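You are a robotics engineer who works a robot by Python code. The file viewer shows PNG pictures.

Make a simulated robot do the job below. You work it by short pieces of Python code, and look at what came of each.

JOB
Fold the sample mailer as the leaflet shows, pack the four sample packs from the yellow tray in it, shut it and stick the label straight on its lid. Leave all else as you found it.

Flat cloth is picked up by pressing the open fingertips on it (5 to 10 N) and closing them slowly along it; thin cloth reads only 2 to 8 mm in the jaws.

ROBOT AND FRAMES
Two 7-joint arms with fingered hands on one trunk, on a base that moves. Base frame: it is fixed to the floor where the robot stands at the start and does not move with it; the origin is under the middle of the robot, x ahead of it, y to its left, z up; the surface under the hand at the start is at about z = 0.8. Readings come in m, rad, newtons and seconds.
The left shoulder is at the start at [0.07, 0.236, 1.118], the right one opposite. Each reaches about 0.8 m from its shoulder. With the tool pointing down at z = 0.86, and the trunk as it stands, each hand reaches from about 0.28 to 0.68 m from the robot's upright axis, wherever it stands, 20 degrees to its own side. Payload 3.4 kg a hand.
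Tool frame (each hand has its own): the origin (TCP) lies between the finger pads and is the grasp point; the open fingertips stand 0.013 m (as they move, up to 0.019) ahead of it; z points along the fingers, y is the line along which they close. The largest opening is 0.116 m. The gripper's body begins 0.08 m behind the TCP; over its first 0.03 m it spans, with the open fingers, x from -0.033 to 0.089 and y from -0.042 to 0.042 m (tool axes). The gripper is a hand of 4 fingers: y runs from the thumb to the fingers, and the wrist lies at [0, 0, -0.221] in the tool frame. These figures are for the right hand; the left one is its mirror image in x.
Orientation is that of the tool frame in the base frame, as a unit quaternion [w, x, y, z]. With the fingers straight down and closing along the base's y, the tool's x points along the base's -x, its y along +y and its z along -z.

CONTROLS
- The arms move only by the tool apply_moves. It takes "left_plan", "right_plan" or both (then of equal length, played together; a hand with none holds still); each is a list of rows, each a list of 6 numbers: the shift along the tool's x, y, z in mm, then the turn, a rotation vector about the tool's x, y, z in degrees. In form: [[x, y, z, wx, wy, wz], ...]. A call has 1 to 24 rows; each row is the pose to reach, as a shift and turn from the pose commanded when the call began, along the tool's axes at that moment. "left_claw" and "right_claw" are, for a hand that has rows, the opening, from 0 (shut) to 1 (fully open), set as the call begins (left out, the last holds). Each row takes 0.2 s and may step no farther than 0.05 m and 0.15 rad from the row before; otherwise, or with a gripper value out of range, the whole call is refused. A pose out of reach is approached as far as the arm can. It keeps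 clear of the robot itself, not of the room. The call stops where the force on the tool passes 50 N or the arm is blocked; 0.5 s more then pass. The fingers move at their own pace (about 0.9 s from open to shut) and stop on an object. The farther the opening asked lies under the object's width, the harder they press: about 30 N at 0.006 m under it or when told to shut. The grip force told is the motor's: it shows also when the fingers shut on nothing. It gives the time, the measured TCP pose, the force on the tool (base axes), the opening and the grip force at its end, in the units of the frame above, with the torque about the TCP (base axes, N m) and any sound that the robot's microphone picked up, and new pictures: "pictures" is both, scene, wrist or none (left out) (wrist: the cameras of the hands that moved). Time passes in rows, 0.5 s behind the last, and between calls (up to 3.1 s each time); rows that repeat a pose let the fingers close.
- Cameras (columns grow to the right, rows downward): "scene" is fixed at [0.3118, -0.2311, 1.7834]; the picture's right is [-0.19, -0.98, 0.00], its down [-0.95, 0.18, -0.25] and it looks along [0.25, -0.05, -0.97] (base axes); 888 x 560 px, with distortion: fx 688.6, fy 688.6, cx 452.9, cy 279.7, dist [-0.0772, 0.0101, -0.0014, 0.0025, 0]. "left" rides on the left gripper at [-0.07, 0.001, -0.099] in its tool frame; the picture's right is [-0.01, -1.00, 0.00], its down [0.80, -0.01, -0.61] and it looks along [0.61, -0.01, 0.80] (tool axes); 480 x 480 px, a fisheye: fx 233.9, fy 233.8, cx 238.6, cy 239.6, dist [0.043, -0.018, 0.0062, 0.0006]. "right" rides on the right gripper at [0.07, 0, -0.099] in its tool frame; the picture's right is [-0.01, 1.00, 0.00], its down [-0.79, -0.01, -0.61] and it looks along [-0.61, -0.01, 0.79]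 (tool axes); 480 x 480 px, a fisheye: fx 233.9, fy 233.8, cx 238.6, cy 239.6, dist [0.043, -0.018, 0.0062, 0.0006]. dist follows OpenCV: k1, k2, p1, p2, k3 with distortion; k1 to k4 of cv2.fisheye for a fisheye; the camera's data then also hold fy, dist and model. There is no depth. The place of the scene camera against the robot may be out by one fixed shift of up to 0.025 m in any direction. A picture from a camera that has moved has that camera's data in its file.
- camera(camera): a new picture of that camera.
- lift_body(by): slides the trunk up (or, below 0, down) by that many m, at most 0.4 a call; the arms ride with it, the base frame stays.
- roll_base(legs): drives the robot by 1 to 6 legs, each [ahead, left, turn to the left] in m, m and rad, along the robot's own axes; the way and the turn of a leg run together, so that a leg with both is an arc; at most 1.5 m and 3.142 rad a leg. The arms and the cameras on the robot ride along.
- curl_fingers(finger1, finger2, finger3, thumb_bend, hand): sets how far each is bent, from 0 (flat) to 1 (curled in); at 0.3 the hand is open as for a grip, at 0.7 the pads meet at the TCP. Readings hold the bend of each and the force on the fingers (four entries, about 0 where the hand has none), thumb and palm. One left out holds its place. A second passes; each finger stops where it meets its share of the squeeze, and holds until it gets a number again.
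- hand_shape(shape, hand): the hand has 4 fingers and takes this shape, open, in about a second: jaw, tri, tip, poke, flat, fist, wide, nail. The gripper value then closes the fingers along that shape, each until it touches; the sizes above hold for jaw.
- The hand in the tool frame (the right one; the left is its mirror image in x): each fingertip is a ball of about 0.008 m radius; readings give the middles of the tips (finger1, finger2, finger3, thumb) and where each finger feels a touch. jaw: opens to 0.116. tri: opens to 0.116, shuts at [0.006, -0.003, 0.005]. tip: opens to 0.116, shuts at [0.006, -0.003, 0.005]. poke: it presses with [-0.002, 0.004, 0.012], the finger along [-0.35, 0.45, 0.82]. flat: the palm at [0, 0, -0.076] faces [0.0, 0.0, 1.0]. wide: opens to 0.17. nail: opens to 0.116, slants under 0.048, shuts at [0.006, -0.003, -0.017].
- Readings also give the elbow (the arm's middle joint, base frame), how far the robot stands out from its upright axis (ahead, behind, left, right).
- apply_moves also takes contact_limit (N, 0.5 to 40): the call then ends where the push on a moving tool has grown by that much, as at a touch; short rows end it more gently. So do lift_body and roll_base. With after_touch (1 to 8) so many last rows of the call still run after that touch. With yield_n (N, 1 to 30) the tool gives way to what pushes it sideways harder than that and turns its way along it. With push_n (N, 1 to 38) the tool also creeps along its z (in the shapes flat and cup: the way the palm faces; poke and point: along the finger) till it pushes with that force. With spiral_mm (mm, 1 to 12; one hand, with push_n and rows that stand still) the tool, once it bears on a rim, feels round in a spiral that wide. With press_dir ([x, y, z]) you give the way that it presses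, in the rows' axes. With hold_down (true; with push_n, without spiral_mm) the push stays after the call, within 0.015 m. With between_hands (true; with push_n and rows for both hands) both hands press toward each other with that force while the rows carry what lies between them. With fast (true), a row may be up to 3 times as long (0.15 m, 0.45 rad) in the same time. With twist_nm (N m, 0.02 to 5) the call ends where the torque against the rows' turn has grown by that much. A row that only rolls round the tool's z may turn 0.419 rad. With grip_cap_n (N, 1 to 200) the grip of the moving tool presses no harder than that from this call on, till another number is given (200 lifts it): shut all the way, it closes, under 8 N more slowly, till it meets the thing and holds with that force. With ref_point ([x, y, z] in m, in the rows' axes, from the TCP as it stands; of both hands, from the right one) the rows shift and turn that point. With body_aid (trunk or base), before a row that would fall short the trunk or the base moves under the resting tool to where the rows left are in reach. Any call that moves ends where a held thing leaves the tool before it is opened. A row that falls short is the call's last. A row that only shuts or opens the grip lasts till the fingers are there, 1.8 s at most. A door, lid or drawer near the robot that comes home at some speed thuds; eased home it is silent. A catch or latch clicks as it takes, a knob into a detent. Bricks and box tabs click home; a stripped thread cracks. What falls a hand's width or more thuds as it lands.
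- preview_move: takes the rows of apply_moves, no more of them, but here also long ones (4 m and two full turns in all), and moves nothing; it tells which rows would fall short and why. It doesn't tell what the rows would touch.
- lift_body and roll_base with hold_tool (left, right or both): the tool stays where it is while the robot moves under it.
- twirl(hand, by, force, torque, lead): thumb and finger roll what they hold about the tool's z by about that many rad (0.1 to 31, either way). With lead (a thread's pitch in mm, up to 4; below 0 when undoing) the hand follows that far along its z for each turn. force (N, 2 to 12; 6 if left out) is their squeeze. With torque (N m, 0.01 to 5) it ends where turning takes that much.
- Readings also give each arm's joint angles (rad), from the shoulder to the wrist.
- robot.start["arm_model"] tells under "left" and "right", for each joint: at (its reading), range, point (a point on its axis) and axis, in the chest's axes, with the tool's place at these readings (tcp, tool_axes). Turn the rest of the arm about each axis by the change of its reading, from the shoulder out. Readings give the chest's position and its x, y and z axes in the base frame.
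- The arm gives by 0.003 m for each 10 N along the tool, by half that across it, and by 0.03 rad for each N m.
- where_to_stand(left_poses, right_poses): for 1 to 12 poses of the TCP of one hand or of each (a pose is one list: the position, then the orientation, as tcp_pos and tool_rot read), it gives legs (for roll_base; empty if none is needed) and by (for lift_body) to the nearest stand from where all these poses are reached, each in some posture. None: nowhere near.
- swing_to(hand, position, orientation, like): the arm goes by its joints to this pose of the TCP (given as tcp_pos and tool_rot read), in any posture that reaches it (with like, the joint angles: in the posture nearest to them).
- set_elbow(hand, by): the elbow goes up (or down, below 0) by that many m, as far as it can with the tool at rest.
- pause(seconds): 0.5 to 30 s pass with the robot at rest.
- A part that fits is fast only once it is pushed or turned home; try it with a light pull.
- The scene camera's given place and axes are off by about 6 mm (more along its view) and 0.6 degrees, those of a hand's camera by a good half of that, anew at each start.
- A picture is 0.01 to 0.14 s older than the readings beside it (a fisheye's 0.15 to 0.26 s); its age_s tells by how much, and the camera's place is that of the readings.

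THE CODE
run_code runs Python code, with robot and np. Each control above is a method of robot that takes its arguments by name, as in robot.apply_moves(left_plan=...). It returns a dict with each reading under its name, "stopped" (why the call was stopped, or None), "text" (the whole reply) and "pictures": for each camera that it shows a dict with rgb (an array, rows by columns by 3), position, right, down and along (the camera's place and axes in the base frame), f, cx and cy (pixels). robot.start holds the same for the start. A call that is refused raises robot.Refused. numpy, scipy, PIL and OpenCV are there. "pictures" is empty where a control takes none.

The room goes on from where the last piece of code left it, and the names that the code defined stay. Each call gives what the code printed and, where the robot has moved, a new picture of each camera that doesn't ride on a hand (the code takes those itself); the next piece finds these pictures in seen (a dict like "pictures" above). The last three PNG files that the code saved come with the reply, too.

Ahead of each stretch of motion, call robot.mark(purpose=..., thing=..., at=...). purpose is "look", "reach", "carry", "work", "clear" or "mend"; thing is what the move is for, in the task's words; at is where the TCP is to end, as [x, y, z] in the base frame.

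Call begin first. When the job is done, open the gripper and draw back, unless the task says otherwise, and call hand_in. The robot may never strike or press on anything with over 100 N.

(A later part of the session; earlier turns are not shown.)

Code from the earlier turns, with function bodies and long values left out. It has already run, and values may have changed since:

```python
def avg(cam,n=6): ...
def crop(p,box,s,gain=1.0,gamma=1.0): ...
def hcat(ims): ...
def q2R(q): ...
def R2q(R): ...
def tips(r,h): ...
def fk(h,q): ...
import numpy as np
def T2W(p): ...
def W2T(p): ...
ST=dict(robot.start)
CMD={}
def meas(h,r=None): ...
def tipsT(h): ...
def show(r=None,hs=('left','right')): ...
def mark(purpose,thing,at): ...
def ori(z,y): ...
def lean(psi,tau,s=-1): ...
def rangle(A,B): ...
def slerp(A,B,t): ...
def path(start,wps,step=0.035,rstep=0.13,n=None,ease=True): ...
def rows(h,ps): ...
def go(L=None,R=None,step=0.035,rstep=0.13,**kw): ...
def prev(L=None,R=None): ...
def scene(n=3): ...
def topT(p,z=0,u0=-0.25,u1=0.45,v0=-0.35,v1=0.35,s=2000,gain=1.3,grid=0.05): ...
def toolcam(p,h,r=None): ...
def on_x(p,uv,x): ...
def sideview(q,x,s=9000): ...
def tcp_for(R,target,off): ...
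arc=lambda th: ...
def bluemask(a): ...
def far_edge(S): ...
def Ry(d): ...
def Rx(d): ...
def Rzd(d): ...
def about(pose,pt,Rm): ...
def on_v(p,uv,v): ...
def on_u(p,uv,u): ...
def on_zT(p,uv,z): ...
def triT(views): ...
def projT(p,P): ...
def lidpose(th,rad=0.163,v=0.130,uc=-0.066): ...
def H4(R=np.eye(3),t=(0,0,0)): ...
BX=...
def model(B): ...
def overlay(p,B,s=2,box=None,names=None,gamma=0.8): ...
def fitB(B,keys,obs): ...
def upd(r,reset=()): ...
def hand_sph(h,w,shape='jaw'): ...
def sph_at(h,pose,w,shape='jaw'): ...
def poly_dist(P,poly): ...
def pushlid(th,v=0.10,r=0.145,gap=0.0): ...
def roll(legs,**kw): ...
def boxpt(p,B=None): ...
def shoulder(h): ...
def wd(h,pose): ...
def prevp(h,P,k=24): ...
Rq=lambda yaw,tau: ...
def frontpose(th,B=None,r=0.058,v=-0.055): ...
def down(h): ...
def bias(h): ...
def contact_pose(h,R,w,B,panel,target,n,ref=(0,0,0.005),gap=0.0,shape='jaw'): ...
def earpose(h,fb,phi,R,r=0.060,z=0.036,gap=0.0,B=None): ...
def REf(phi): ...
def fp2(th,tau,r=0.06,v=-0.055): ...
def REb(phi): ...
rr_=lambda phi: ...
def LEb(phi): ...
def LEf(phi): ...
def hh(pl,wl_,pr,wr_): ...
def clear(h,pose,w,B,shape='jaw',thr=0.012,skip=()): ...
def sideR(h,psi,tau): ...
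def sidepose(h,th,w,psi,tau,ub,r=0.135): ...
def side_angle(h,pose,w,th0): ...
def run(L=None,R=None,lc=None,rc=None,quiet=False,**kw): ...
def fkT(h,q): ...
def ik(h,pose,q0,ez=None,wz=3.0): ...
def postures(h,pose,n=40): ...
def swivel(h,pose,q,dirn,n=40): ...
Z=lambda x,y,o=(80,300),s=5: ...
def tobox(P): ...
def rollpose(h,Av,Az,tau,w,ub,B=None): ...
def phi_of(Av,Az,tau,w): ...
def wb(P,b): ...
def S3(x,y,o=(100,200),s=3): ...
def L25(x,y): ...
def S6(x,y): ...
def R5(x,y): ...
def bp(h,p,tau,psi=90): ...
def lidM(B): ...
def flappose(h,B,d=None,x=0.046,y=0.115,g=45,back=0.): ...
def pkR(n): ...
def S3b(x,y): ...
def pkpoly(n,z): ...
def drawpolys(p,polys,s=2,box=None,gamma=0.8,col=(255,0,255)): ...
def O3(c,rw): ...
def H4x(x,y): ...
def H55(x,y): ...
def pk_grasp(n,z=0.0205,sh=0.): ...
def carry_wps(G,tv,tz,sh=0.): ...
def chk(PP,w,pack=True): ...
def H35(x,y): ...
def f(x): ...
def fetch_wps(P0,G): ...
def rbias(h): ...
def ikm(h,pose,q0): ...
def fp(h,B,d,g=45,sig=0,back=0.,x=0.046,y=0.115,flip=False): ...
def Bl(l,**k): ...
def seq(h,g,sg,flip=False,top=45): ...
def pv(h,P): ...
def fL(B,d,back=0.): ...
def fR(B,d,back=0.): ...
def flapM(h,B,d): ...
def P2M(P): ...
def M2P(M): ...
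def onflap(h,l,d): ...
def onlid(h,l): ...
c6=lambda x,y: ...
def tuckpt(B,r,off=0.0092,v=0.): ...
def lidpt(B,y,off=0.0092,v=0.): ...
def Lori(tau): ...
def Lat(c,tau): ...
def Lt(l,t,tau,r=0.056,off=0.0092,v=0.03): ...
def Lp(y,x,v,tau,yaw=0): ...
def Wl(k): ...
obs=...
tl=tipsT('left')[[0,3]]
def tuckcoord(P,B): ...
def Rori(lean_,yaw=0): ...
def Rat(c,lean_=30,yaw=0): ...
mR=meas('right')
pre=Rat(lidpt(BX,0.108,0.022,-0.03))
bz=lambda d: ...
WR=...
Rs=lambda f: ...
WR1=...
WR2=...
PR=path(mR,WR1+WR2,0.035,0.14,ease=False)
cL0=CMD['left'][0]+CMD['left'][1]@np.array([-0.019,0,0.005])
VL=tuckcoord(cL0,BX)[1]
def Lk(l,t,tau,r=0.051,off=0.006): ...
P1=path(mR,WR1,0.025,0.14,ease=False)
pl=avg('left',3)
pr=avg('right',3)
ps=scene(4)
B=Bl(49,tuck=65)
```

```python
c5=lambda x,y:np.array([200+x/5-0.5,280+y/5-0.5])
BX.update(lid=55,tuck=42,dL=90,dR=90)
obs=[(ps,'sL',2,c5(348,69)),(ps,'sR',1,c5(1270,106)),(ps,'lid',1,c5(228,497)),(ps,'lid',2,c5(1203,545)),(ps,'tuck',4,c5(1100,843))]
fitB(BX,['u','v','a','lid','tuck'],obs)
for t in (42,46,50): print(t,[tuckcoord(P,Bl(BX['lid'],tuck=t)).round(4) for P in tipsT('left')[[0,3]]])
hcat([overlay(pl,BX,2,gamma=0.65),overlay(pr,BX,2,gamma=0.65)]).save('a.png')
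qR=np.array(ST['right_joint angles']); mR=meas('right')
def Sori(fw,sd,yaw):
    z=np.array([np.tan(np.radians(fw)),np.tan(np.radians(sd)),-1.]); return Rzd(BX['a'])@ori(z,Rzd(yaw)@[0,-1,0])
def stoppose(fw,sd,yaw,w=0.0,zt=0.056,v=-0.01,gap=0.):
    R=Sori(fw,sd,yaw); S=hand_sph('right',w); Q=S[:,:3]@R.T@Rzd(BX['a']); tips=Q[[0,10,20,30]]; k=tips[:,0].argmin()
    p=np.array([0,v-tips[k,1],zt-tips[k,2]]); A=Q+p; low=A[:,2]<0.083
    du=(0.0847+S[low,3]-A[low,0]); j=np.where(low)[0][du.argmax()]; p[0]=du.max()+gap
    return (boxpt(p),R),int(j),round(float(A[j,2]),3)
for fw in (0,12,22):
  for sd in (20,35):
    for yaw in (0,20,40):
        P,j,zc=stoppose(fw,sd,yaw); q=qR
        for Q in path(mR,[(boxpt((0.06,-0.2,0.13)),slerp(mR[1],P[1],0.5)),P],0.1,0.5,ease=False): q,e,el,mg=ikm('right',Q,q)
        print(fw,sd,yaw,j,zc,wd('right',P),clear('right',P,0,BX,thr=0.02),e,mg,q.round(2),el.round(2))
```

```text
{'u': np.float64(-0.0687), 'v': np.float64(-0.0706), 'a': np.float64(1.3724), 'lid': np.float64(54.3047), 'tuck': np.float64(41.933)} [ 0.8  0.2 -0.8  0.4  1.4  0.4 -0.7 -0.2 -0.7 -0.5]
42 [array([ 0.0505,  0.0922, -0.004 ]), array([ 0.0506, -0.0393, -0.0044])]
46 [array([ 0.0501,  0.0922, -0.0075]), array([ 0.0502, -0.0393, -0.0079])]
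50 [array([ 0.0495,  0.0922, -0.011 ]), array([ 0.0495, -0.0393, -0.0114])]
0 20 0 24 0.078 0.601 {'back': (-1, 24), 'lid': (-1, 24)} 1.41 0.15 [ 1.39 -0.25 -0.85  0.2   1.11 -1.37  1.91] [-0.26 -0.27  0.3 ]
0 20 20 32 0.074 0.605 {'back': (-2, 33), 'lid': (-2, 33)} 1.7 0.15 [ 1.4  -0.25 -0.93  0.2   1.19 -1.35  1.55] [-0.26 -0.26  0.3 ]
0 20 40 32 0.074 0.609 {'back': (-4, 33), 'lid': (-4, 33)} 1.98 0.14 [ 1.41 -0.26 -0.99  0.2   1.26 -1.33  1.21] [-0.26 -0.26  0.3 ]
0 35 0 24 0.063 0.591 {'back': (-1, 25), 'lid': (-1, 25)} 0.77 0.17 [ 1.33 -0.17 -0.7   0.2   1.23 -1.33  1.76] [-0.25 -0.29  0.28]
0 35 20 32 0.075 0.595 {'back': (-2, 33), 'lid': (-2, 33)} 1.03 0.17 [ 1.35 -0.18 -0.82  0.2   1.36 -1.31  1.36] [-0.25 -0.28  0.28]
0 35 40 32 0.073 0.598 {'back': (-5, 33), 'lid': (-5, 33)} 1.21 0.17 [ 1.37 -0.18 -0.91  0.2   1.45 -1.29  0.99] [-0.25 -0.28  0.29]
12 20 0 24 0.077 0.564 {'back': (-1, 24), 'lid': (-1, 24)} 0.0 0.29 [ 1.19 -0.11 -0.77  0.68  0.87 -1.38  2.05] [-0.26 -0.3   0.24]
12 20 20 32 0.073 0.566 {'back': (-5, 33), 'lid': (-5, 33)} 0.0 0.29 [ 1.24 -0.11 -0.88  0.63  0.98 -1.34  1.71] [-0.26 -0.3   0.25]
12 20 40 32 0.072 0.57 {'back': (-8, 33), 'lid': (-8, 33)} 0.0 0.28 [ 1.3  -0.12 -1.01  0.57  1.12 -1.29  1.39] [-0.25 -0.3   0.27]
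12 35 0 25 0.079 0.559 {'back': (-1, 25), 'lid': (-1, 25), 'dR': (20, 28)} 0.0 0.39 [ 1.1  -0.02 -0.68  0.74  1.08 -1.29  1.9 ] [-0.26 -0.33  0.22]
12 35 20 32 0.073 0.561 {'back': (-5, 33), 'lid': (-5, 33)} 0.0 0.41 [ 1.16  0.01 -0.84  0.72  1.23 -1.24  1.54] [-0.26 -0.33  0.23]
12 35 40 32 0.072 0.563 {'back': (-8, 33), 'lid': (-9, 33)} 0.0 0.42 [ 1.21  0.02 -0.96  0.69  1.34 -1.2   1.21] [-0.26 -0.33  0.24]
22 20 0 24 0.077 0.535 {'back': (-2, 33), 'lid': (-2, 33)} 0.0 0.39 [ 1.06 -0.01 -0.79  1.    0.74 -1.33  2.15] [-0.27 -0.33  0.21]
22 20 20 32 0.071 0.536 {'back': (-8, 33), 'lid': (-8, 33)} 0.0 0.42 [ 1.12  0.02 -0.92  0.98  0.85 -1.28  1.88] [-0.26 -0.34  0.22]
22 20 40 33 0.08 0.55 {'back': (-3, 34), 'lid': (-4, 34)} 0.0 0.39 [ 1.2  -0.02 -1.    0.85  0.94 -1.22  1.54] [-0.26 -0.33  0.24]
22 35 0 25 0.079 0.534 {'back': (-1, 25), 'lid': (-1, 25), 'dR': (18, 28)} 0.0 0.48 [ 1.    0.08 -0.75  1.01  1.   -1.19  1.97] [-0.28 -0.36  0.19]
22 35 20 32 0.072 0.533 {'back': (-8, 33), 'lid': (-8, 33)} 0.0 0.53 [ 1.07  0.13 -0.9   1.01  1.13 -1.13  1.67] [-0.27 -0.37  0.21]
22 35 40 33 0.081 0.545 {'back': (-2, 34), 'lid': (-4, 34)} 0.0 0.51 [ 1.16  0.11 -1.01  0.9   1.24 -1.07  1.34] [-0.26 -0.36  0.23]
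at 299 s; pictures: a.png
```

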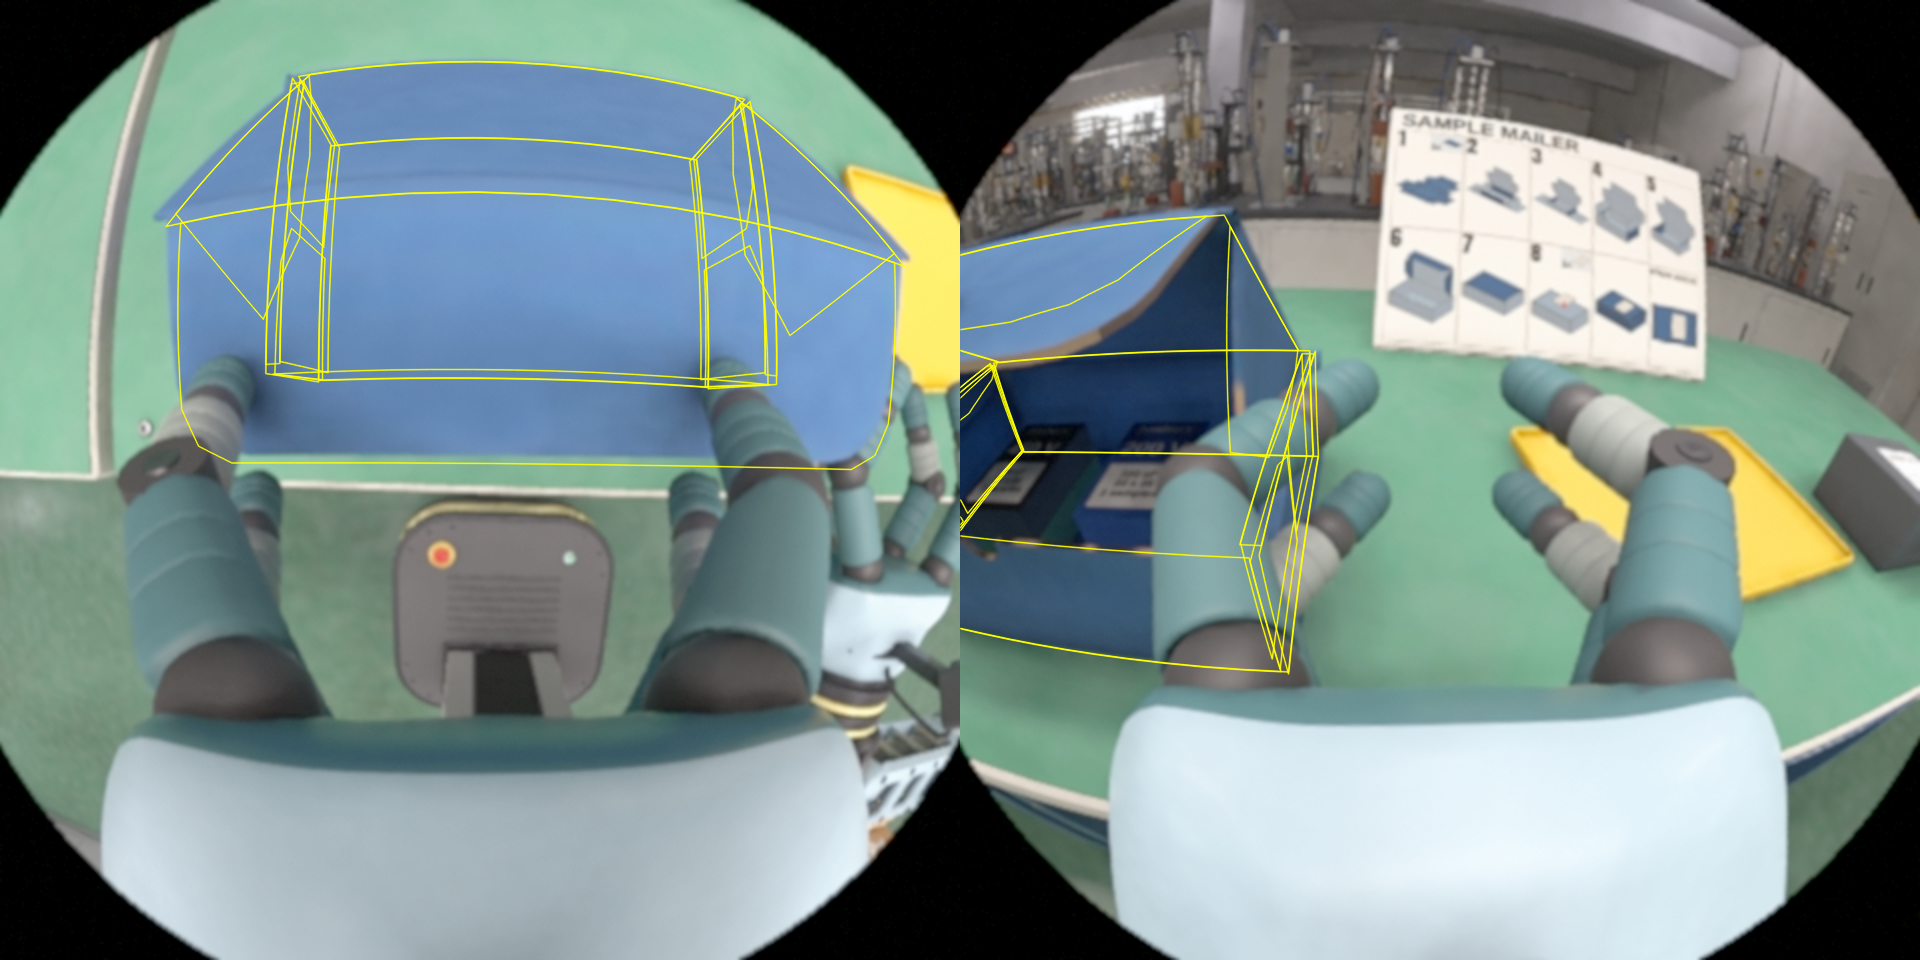

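```python
BX.update(lid=53.3,tuck=47,u=-0.069,v=-0.0705)
PS,j,zc=stoppose(20,22,5,zt=0.056,v=0.018,gap=0.004); print(j,zc,tobox(PS[0]),wd('right',PS),clear('right',PS,0,BX,thr=0.02))
CMD['right']=mR
Rs=lambda f:slerp(mR[1],PS[1],f)
WS=[(boxpt((-0.03,-0.195,0.13)),Rs(0.08)),(boxpt((0.06,-0.195,0.135)),Rs(0.4)),(boxpt((0.128,-0.13,0.115)),Rs(0.8)),(PS[0]+bz([0.016,-0.04,0.018]),PS[1]),PS]
PR=path(mR,WS,0.04,0.14); print(len(PR))
t=robot.preview_move(right_plan=rows('right',PR))['text']; print(t[:250])
worst=[clear('right',P,0.02,BX,thr=0.012) for P in path(mR,WS,0.015,0.1)]; print(worst, min(hh(meas('left'),0.116,P,0.02) for P in PR))
if t.startswith('every row') and all(min([v[0] for v in w.values()] or [9])>5 for w in worst[:-4]):
    mark('reach','back wall of the mailer',PS[0])
    r=run(R=PR,rc=0); show(None,('left',))
    print(clear('right',meas('right'),0,BX,thr=0.015))
    pr=avg('right',3); pr=avg('right',3); ps=scene(4)
    overlay(pr,BX,2,gamma=0.65).save('a.png'); overlay(ps,BX,4,(200,200,520,500),gamma=0.6).save('b.png')
```

```text
32 0.073 [0.1226 0.0103 0.065 ] 0.55 {'back': (-2, 33), 'lid': (-2, 33)}
14
every row is in reach
right fingertips at the last pose, as now bent (base frame): [[0.615, -0.172, 0.862], [0.581, -0.167, 0.848], [0.581, -0.123, 0.863], [0.616, -0.127, 0.876]]
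[{}, {}, {}, {}, {}, {}, {}, {}, {}, {}, {}, {}, {'lid': (11, 34), 'dR': (11, 34)}, {}, {}, {}, {}, {}, {}, {}, {}, {}, {}, {}, {}, {'back': (8, 32), 'lid': (8, 32)}, {'back': (2, 33), 'lid': (2, 33)}, {'back': (-1, 33), 'lid': (-1, 33)}] 0.084
{'stopped': None, 'time': 302.5, "right joints allow a turn about the tool's z of": [1.047, -5.061]}
right p [ 0.0558 -0.0534  0.0646] z [ 0.32  0.36 -0.88] y [ 0.22 -0.93 -0.3 ] F [-1.5 -0.2 -0.7] w 0.0003 g 30.0 ff [0.0, 0.0, 0.1, 0.1, 0.0, 0.1] err [ 2.5  3.8 -0.4]
   q [1.101, -0.099, -0.792, 0.869, 0.757, -1.295, 2.054] elb [-0.265 -0.305  0.216]
left p [-0.1864 -0.0471  0.1716] z [ 0.48  0.01 -0.88] y [-0.03  1.    0.  ] F [-0.6 -0.3  2. ] w 0.1159 g 0.1 ff [0.4, 0.0, 0.0, 0.0, 1.4, 0.1] err [0.2 1.3 0.1]
   q [2.103, 0.578, -1.845, 2.34, -1.735, 1.386, 0.229] elb [-0.296  0.244  0.439]
{'back': (0, 33), 'lid': (0, 33)}
at 302 s; pictures: scene, a.png, b.png
```

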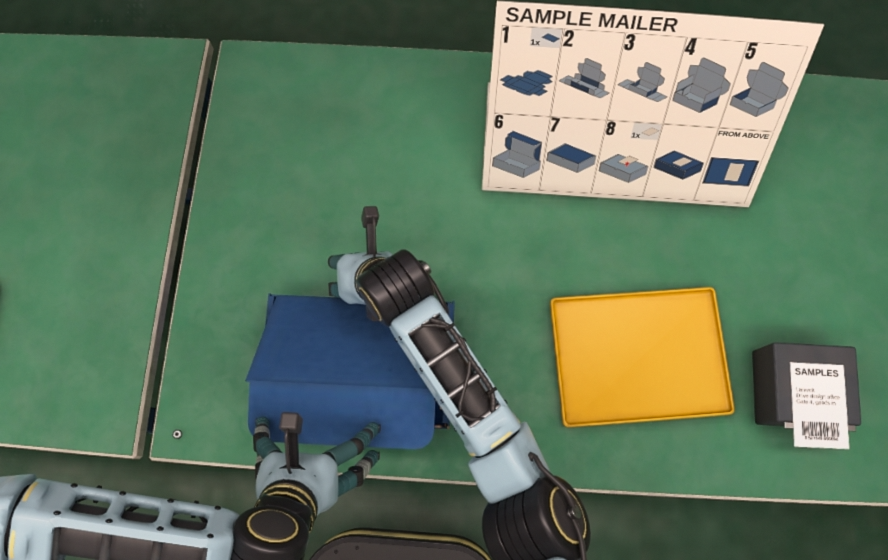

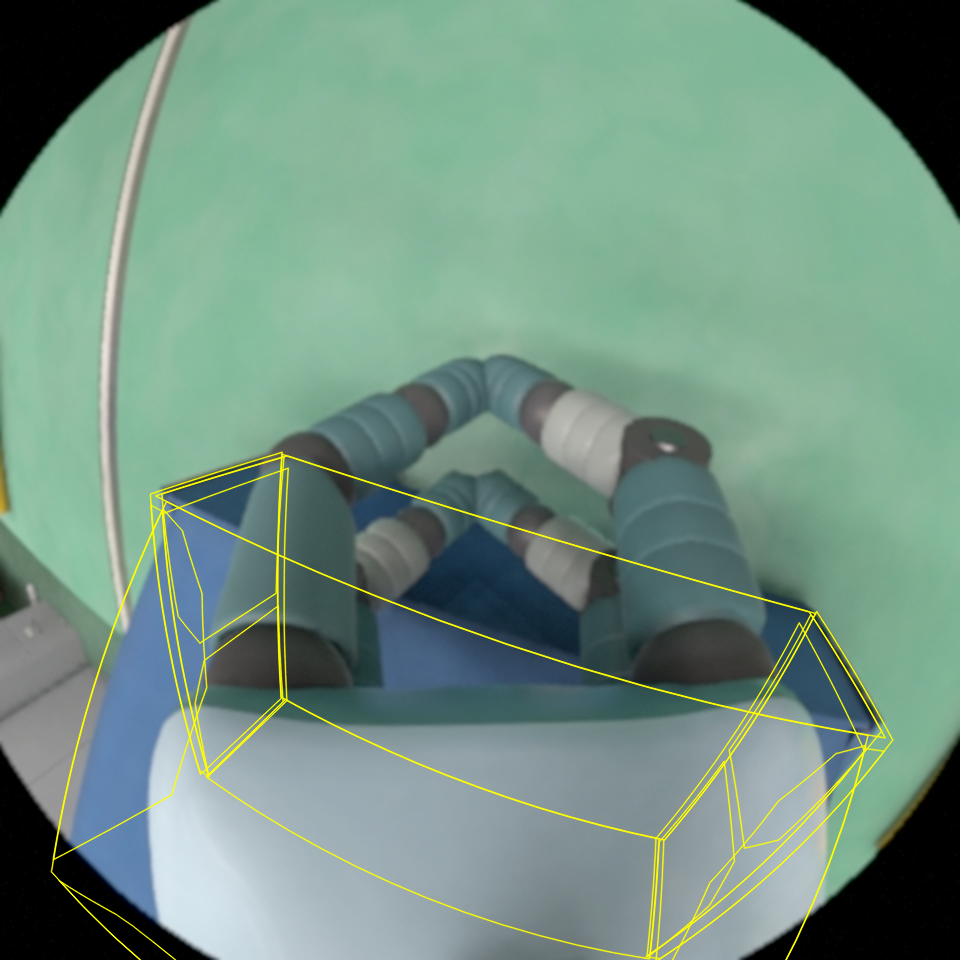

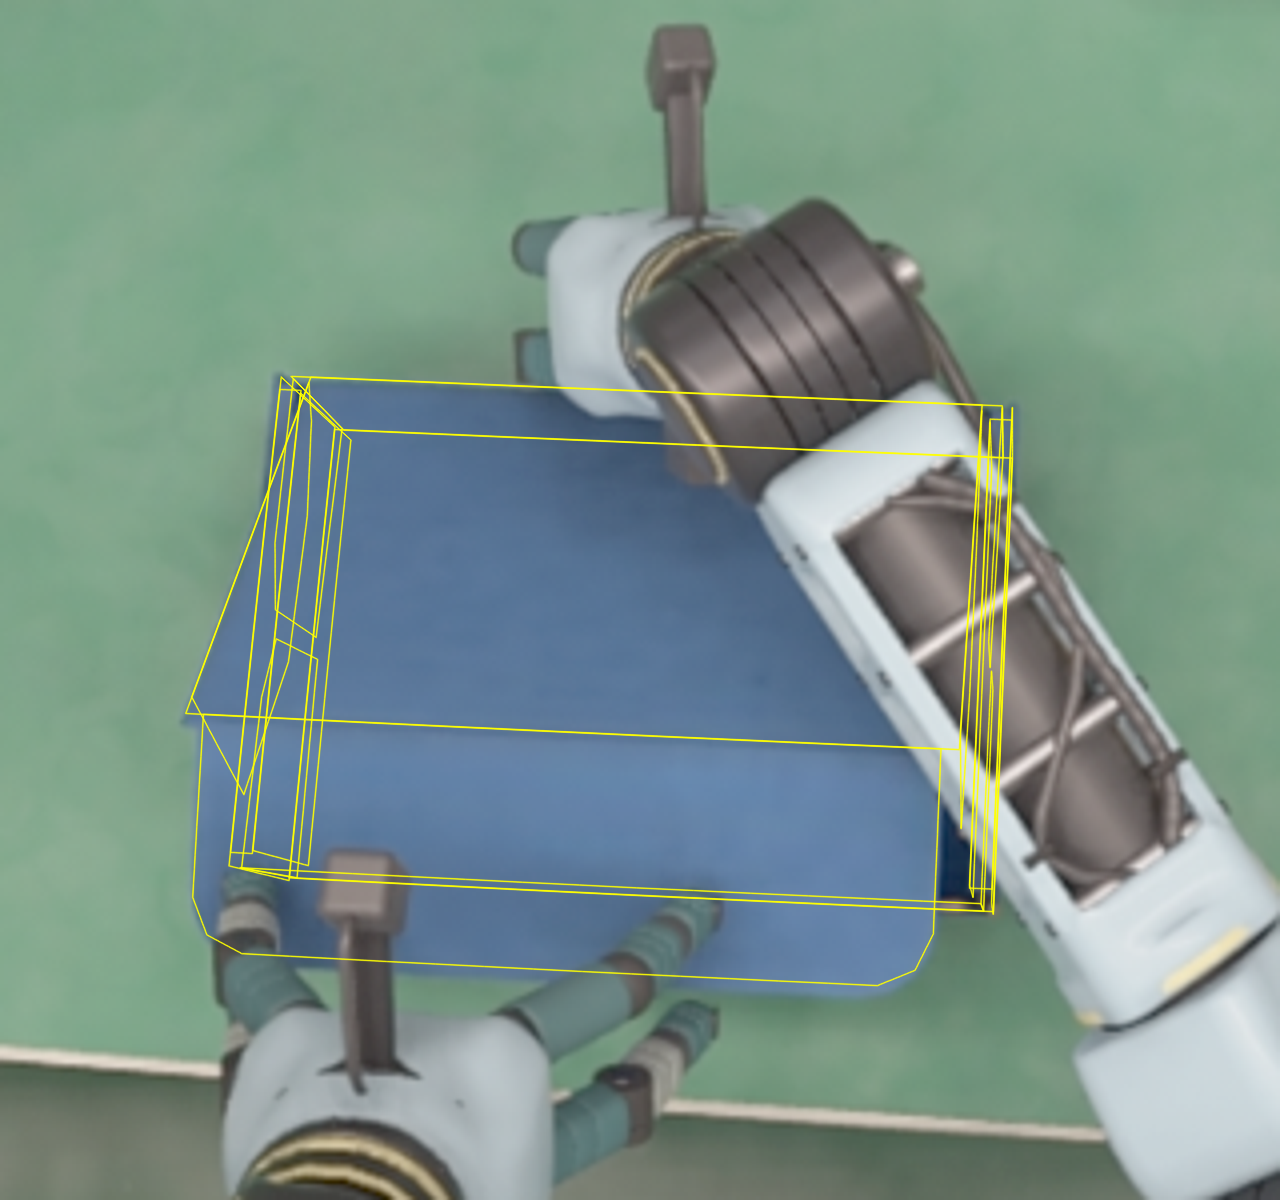

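```python
CMD['left']=meas('left')
def Lk2(l,t,du=0.003,dr=0.,off=0.007):
    phi=l+t; tau=28.7+(phi-100)*0.09; r=0.050-0.008*np.radians((phi-100)*0.91)+dr
    P=Lat(tuckpt(Bl(l,tuck=t),r,off,0.0265),tau); return (P[0]+bz([du,0,0]),P[1])
S1=[Lk2(54,53,0.001),Lk2(55,60,0.002),Lk2(56,68),Lk2(57,76),Lk2(58,83),Lk2(58.5,87)]
S2=[Lk2(60,93),Lk2(61,99),Lk2(62,104),Lk2(65,104),Lk2(70,103)]
print([tobox(P[0]).round(3) for P in [CMD['left']]+S1+S2]); prevp('left',S1+S2)
mark('work','tuck flap',S1[-1][0])
r=run(L=S1); show(None,('right',)); print(ST.get('left_touch'),ST.get('right_touch'))
pl=avg('left',3); pl=avg('left',3); pr=avg('right',3); ps=scene(4); B=Bl(58.5,tuck=87); B['u']+=0.003
hcat([overlay(pl,B,2,gamma=0.65),overlay(pr,B,2,gamma=0.65)]).save('a.png'); overlay(ps,B,5,(200,280,480,500),gamma=0.6).save('b.png')
```

```text
[array([-0.117,  0.026,  0.172]), array([-0.113,  0.026,  0.167]), array([-0.112,  0.027,  0.158]), array([-0.109,  0.027,  0.149]), array([-0.106,  0.026,  0.141]), array([-0.103,  0.027,  0.134]), array([-0.1  ,  0.026,  0.13 ]), array([-0.098,  0.026,  0.123]), array([-0.094,  0.026,  0.118]), array([-0.092,  0.026,  0.114]), array([-0.093,  0.026,  0.106]), array([-0.096,  0.026,  0.093])]
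every row is in reach
{'stopped': None, 'time': 304.2, "left joints allow a turn about the tool's z of": [3.491, -3.142]}
left p [-0.1713 -0.0467  0.1293] z [ 0.54  0.01 -0.84] y [-0.02  1.    0.  ] F [-5.7  1.2  3.4] w 0.116 g 0.1 ff [3.5, 0.0, 0.1, 0.1, 2.9, 0.1] err [-1.2 -0.3 -0.8]
   q [2.037, 0.534, -1.97, 2.347, -1.96, 1.335, 0.332] elb [-0.285  0.235  0.422]
right p [ 0.0561 -0.0534  0.0646] z [ 0.31  0.36 -0.88] y [ 0.22 -0.93 -0.3 ] F [3.1 0.6 0. ] w 0.0003 g 29.7 ff [0.0, 0.0, 3.7, 0.0, 0.0, 0.1] err [ 2.8  3.8 -0.4]
   q [1.119, -0.089, -0.829, 0.86, 0.798, -1.281, 2.065] elb [-0.263 -0.307  0.223]
[[-0.0215, 0.0678, 0.0096], None, None, [-0.0207, -0.0681, 0.0106]] [None, None, [-0.0261, -0.0236, -0.0183], None]
at 304 s; pictures: scene, a.png, b.png
```

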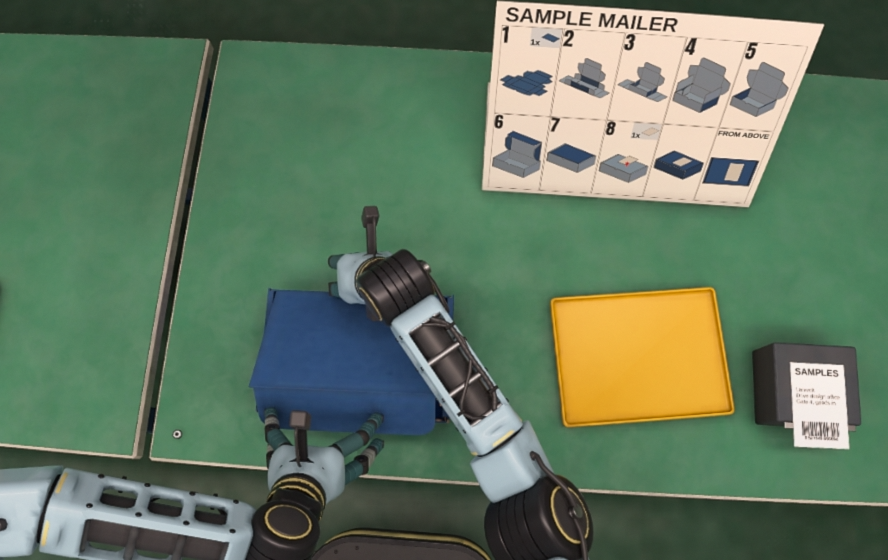

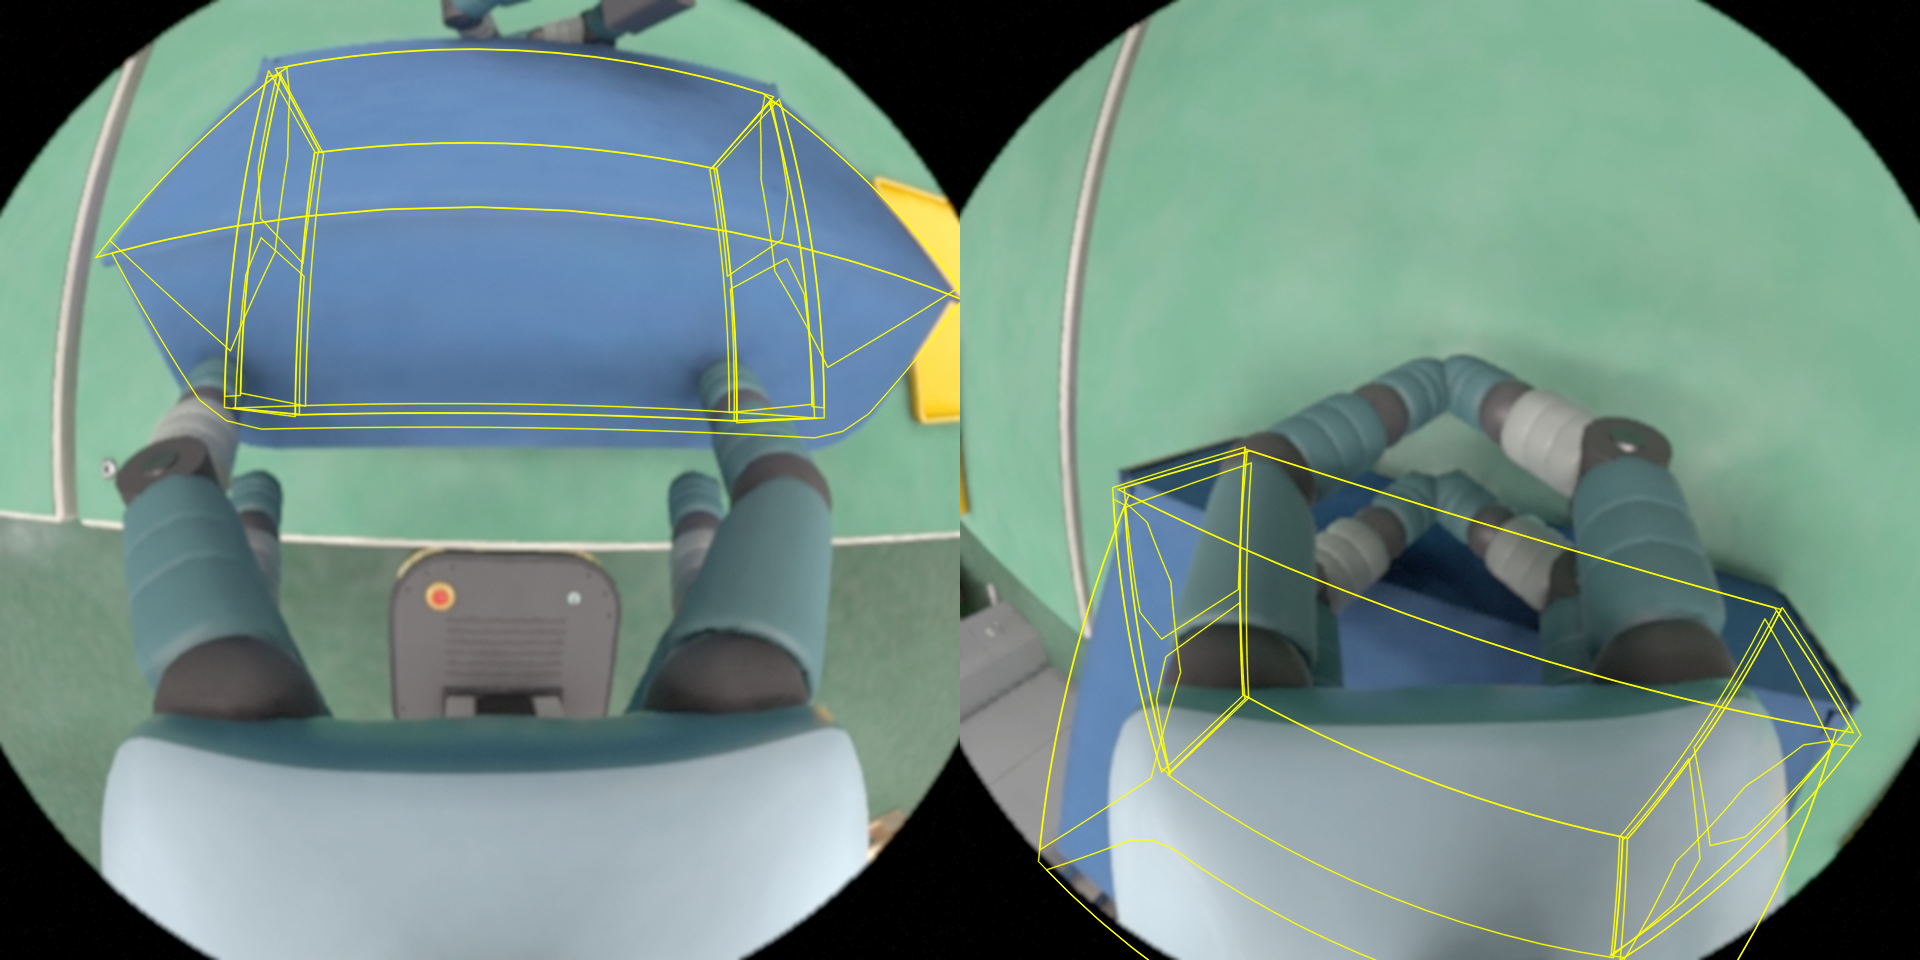

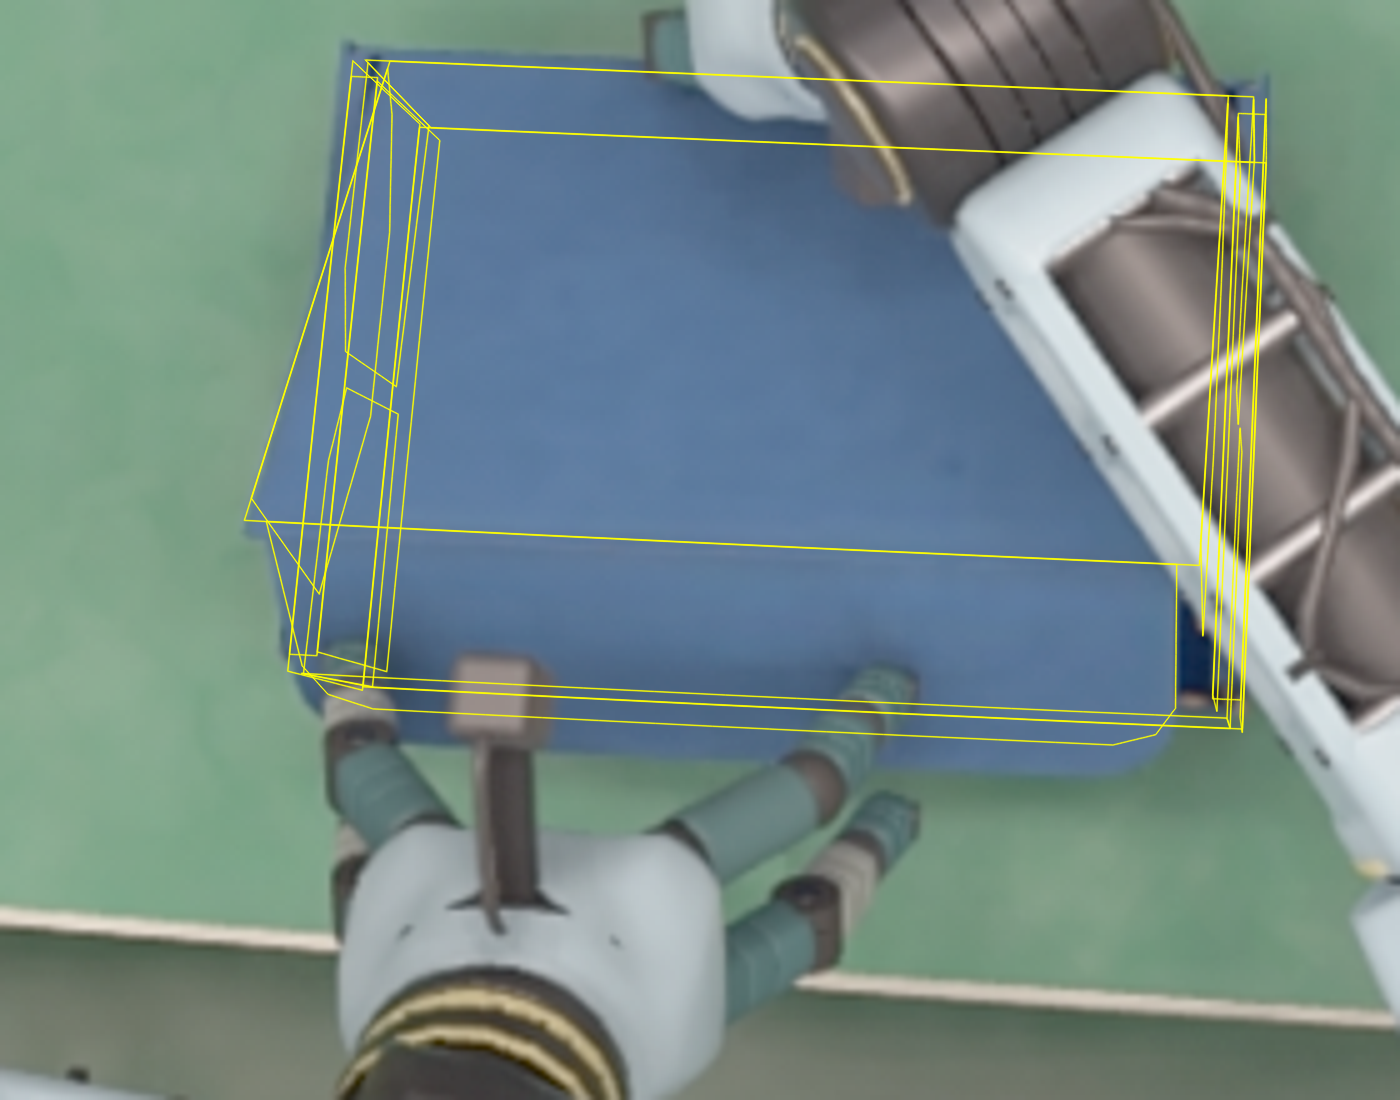

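```python
BX.update(lid=61,tuck=78,u=-0.062)
obs=[(ps,'sL',2,c5(348,44)),(ps,'sR',1,c5(1266,78)),(ps,'lid',1,c5(248,531))]
fitB(BX,['u','v','a','lid'],obs)
for l in (59,60,61,62,63):
  for t in np.arange(66,90,0.5):
    B=Bl(l,tuck=t); tc=np.mean([tuckcoord(P,B) for P in tipsT('left')[[0,3]]],0)
    if tc[2]<-0.0075:
        M=model(B); print(l,t,tc.round(4),'scene tip',(projT(ps,M['tuck'][4])[0]-c5(1110,776)).round(1),'crease',(projT(ps,M['lid'][1])[0]-c5(248,533)).round(1),'Lcam tip',(projT(pl,M['tuck'][3:5].mean(0))[0]*2).round(0),'crease',(projT(pl,M['lid'][1])[0]*2).round(0),'tip',tobox(M['tuck'][4]).round(4)); break
crop(pl,(0,0,480,280),3,gamma=0.7).save('a.png')
```

```text
{'u': np.float64(-0.0609), 'v': np.float64(-0.069), 'a': np.float64(1.486), 'lid': np.float64(62.7344)} [ 0.3 -0.  -0.9  0.3  0.6 -0.2]
59 81.5 [ 0.0484  0.0255 -0.0079] scene tip [-0.4 -6.1] crease [-1.1 -5.8] Lcam tip [559. 429.] crease [ 97. 243.] tip [-0.1003 -0.096   0.1129]
60 79.5 [ 0.0457  0.0255 -0.0075] scene tip [-0.5 -4.1] crease [-0.6 -4.4] Lcam tip [558. 437.] crease [103. 252.] tip [-0.1027 -0.096   0.1113]
61 78.0 [ 0.043   0.0255 -0.0077] scene tip [-0.5 -2.5] crease [-0.2 -2.9] Lcam tip [557. 443.] crease [108. 260.] tip [-0.1047 -0.096   0.1092]
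62 76.0 [ 0.0403  0.0255 -0.0076] scene tip [-0.5 -0.6] crease [ 0.3 -1.6] Lcam tip [556. 451.] crease [113. 268.] tip [-0.107  -0.096   0.1076]
63 74.0 [ 0.0377  0.0255 -0.0077] scene tip [-0.5  1.2] crease [ 0.7 -0.3] Lcam tip [555. 458.] crease [119. 276.] tip [-0.1092 -0.096   0.1059]
at 304 s; pictures: a.png
```

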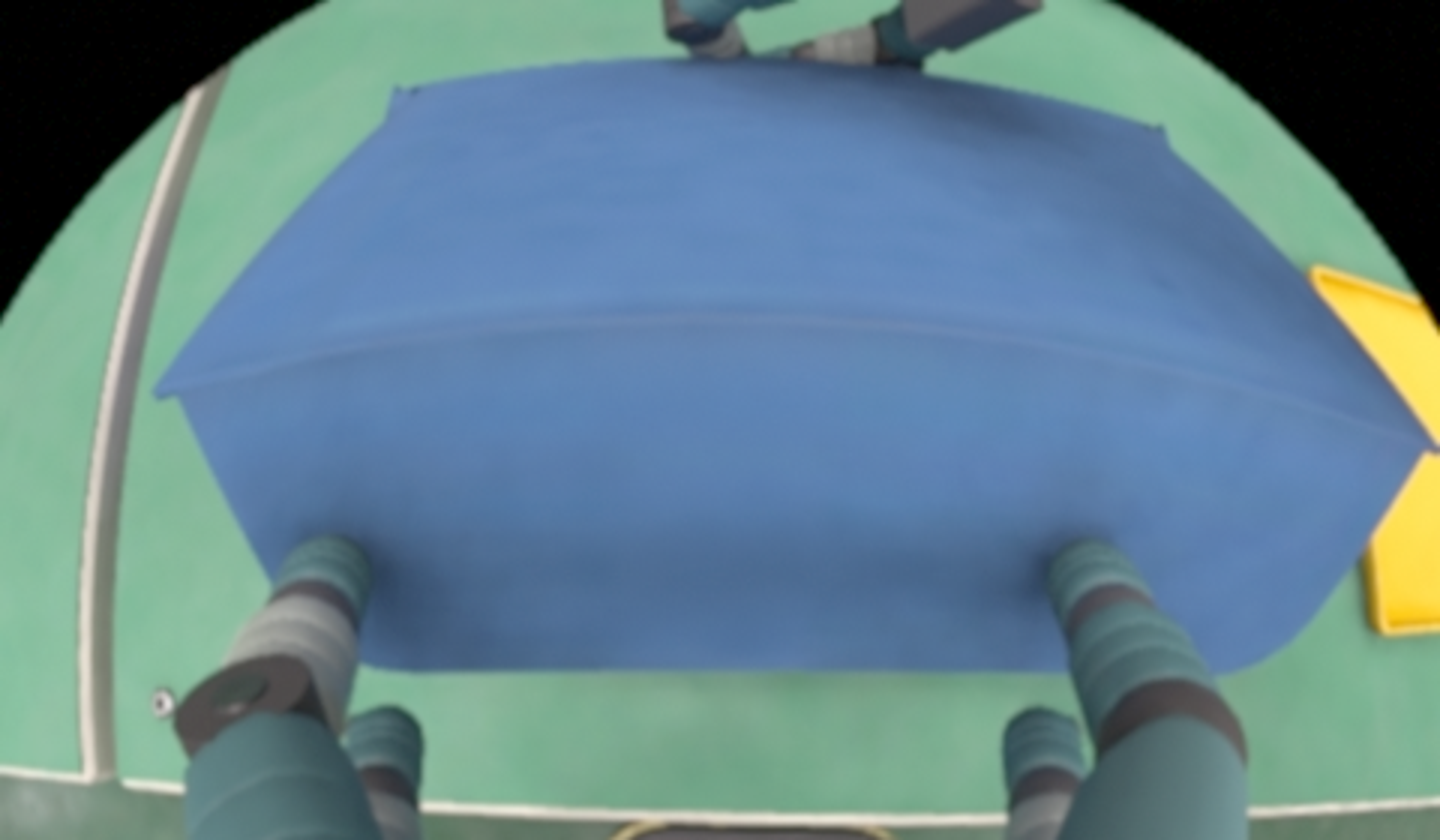

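```python
BX.update(lid=61.3,tuck=77.3)
print(tobox(model(BX)['front']).round(4))
def Lk3(l,t,off=0.0062,dr=0.):
    phi=l+t; tau=32.8+(phi-138.6)*0.09; r=0.042-0.008*np.radians((phi-138.6)*0.91)+dr
    return Lat(tuckpt(Bl(l,tuck=t),r,off,0.0255),tau)
for l,t in((61.3,77.3),(61.3,85),(61.5,93),(62,100),(62.5,105),(65,106),(67,105),(70,103),(73,100)):
    print(l,t,'tip',tobox(model(Bl(l,tuck=t))['tuck'][4]).round(4),'tcp',tobox(Lk3(l,t)[0]).round(4))
print(tobox(CMD['left'][0]).round(4),tobox(meas('left')[0]).round(4))
CMD['left']=(meas('left')[0]+bz([0.0012,0,-0.0008]),meas('left')[1])
S2=[Lk3(61.3,84),Lk3(61.5,91),Lk3(61.8,97),Lk3(62.2,102),Lk3(62.5,105)]
mark('work','tuck flap',S2[-1][0])
r=run(L=S2); show(None,('right',)); print(ST.get('left_touch'),ST.get('right_touch'))
pl=avg('left',3); pl=avg('left',4); ps=scene(4); B=Bl(62.5,tuck=105)
hcat([overlay(pl,B,2,gamma=0.65,names=('lid','tuck','front')),crop(pl,(0,0,480,480),2,gamma=0.65)]).save('a.png'); overlay(ps,B,5,(200,280,480,500),gamma=0.6,names=('lid','tuck','front')).save('b.png')
```

```text
[[-0.0835 -0.1245  0.001 ]
 [-0.0849 -0.1245  0.079 ]
 [-0.0849  0.1245  0.079 ]
 [-0.0835  0.1245  0.001 ]]
61.3 77.3 tip [-0.1055 -0.096   0.1088] tcp [-0.1092  0.0255  0.1283]
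61.3 85 tip [-0.098  -0.096   0.1029] tcp [-0.1046  0.0255  0.1247]
61.5 93 tip [-0.0895 -0.096   0.0972] tcp [-0.0998  0.0255  0.1212]
62 100 tip [-0.0817 -0.096   0.0924] tcp [-0.0956  0.0255  0.1178]
62.5 105 tip [-0.0758 -0.096   0.0892] tcp [-0.0926  0.0255  0.1155]
65 106 tip [-0.0749 -0.096   0.082 ] tcp [-0.0936  0.0255  0.1086]
67 105 tip [-0.076  -0.096   0.0766] tcp [-0.0953  0.0255  0.1033]
70 103 tip [-0.0781 -0.096   0.0685] tcp [-0.0979  0.0255  0.0953]
73 100 tip [-0.081  -0.096   0.0604] tcp [-0.1008  0.0255  0.0872]
[-0.1086  0.0254  0.1301] [-0.1097  0.0252  0.1293]
{'stopped': None, 'time': 305.8, "left joints allow a turn about the tool's z of": [3.84, -3.316]}
left p [-0.1562 -0.0464  0.1174] z [ 0.58  0.01 -0.82] y [-0.02  1.    0.  ] F [-4.5  0.8  2.5] w 0.1159 g 0.0 ff [3.2, 0.0, 0.0, 0.1, 2.5, 0.0] err [-2.1 -0.4  1.9]
   q [2.007, 0.518, -2.014, 2.321, -2.058, 1.323, 0.358] elb [-0.278  0.229  0.415]
right p [ 0.0563 -0.0535  0.0646] z [ 0.31  0.36 -0.88] y [ 0.22 -0.93 -0.3 ] F [3.7 0.3 1. ] w 0.0003 g 29.8 ff [0.1, 0.1, 4.1, 0.0, 0.0, 0.0] err [ 3.   3.8 -0.4]
   q [1.121, -0.089, -0.829, 0.86, 0.798, -1.281, 2.065] elb [-0.263 -0.307  0.223]
[[-0.0232, 0.0717, 0.0105], None, None, [-0.0235, -0.071, 0.0105]] [None, None, [-0.0255, -0.0238, -0.018], None]
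at 306 s; pictures: scene, a.png, b.png
```

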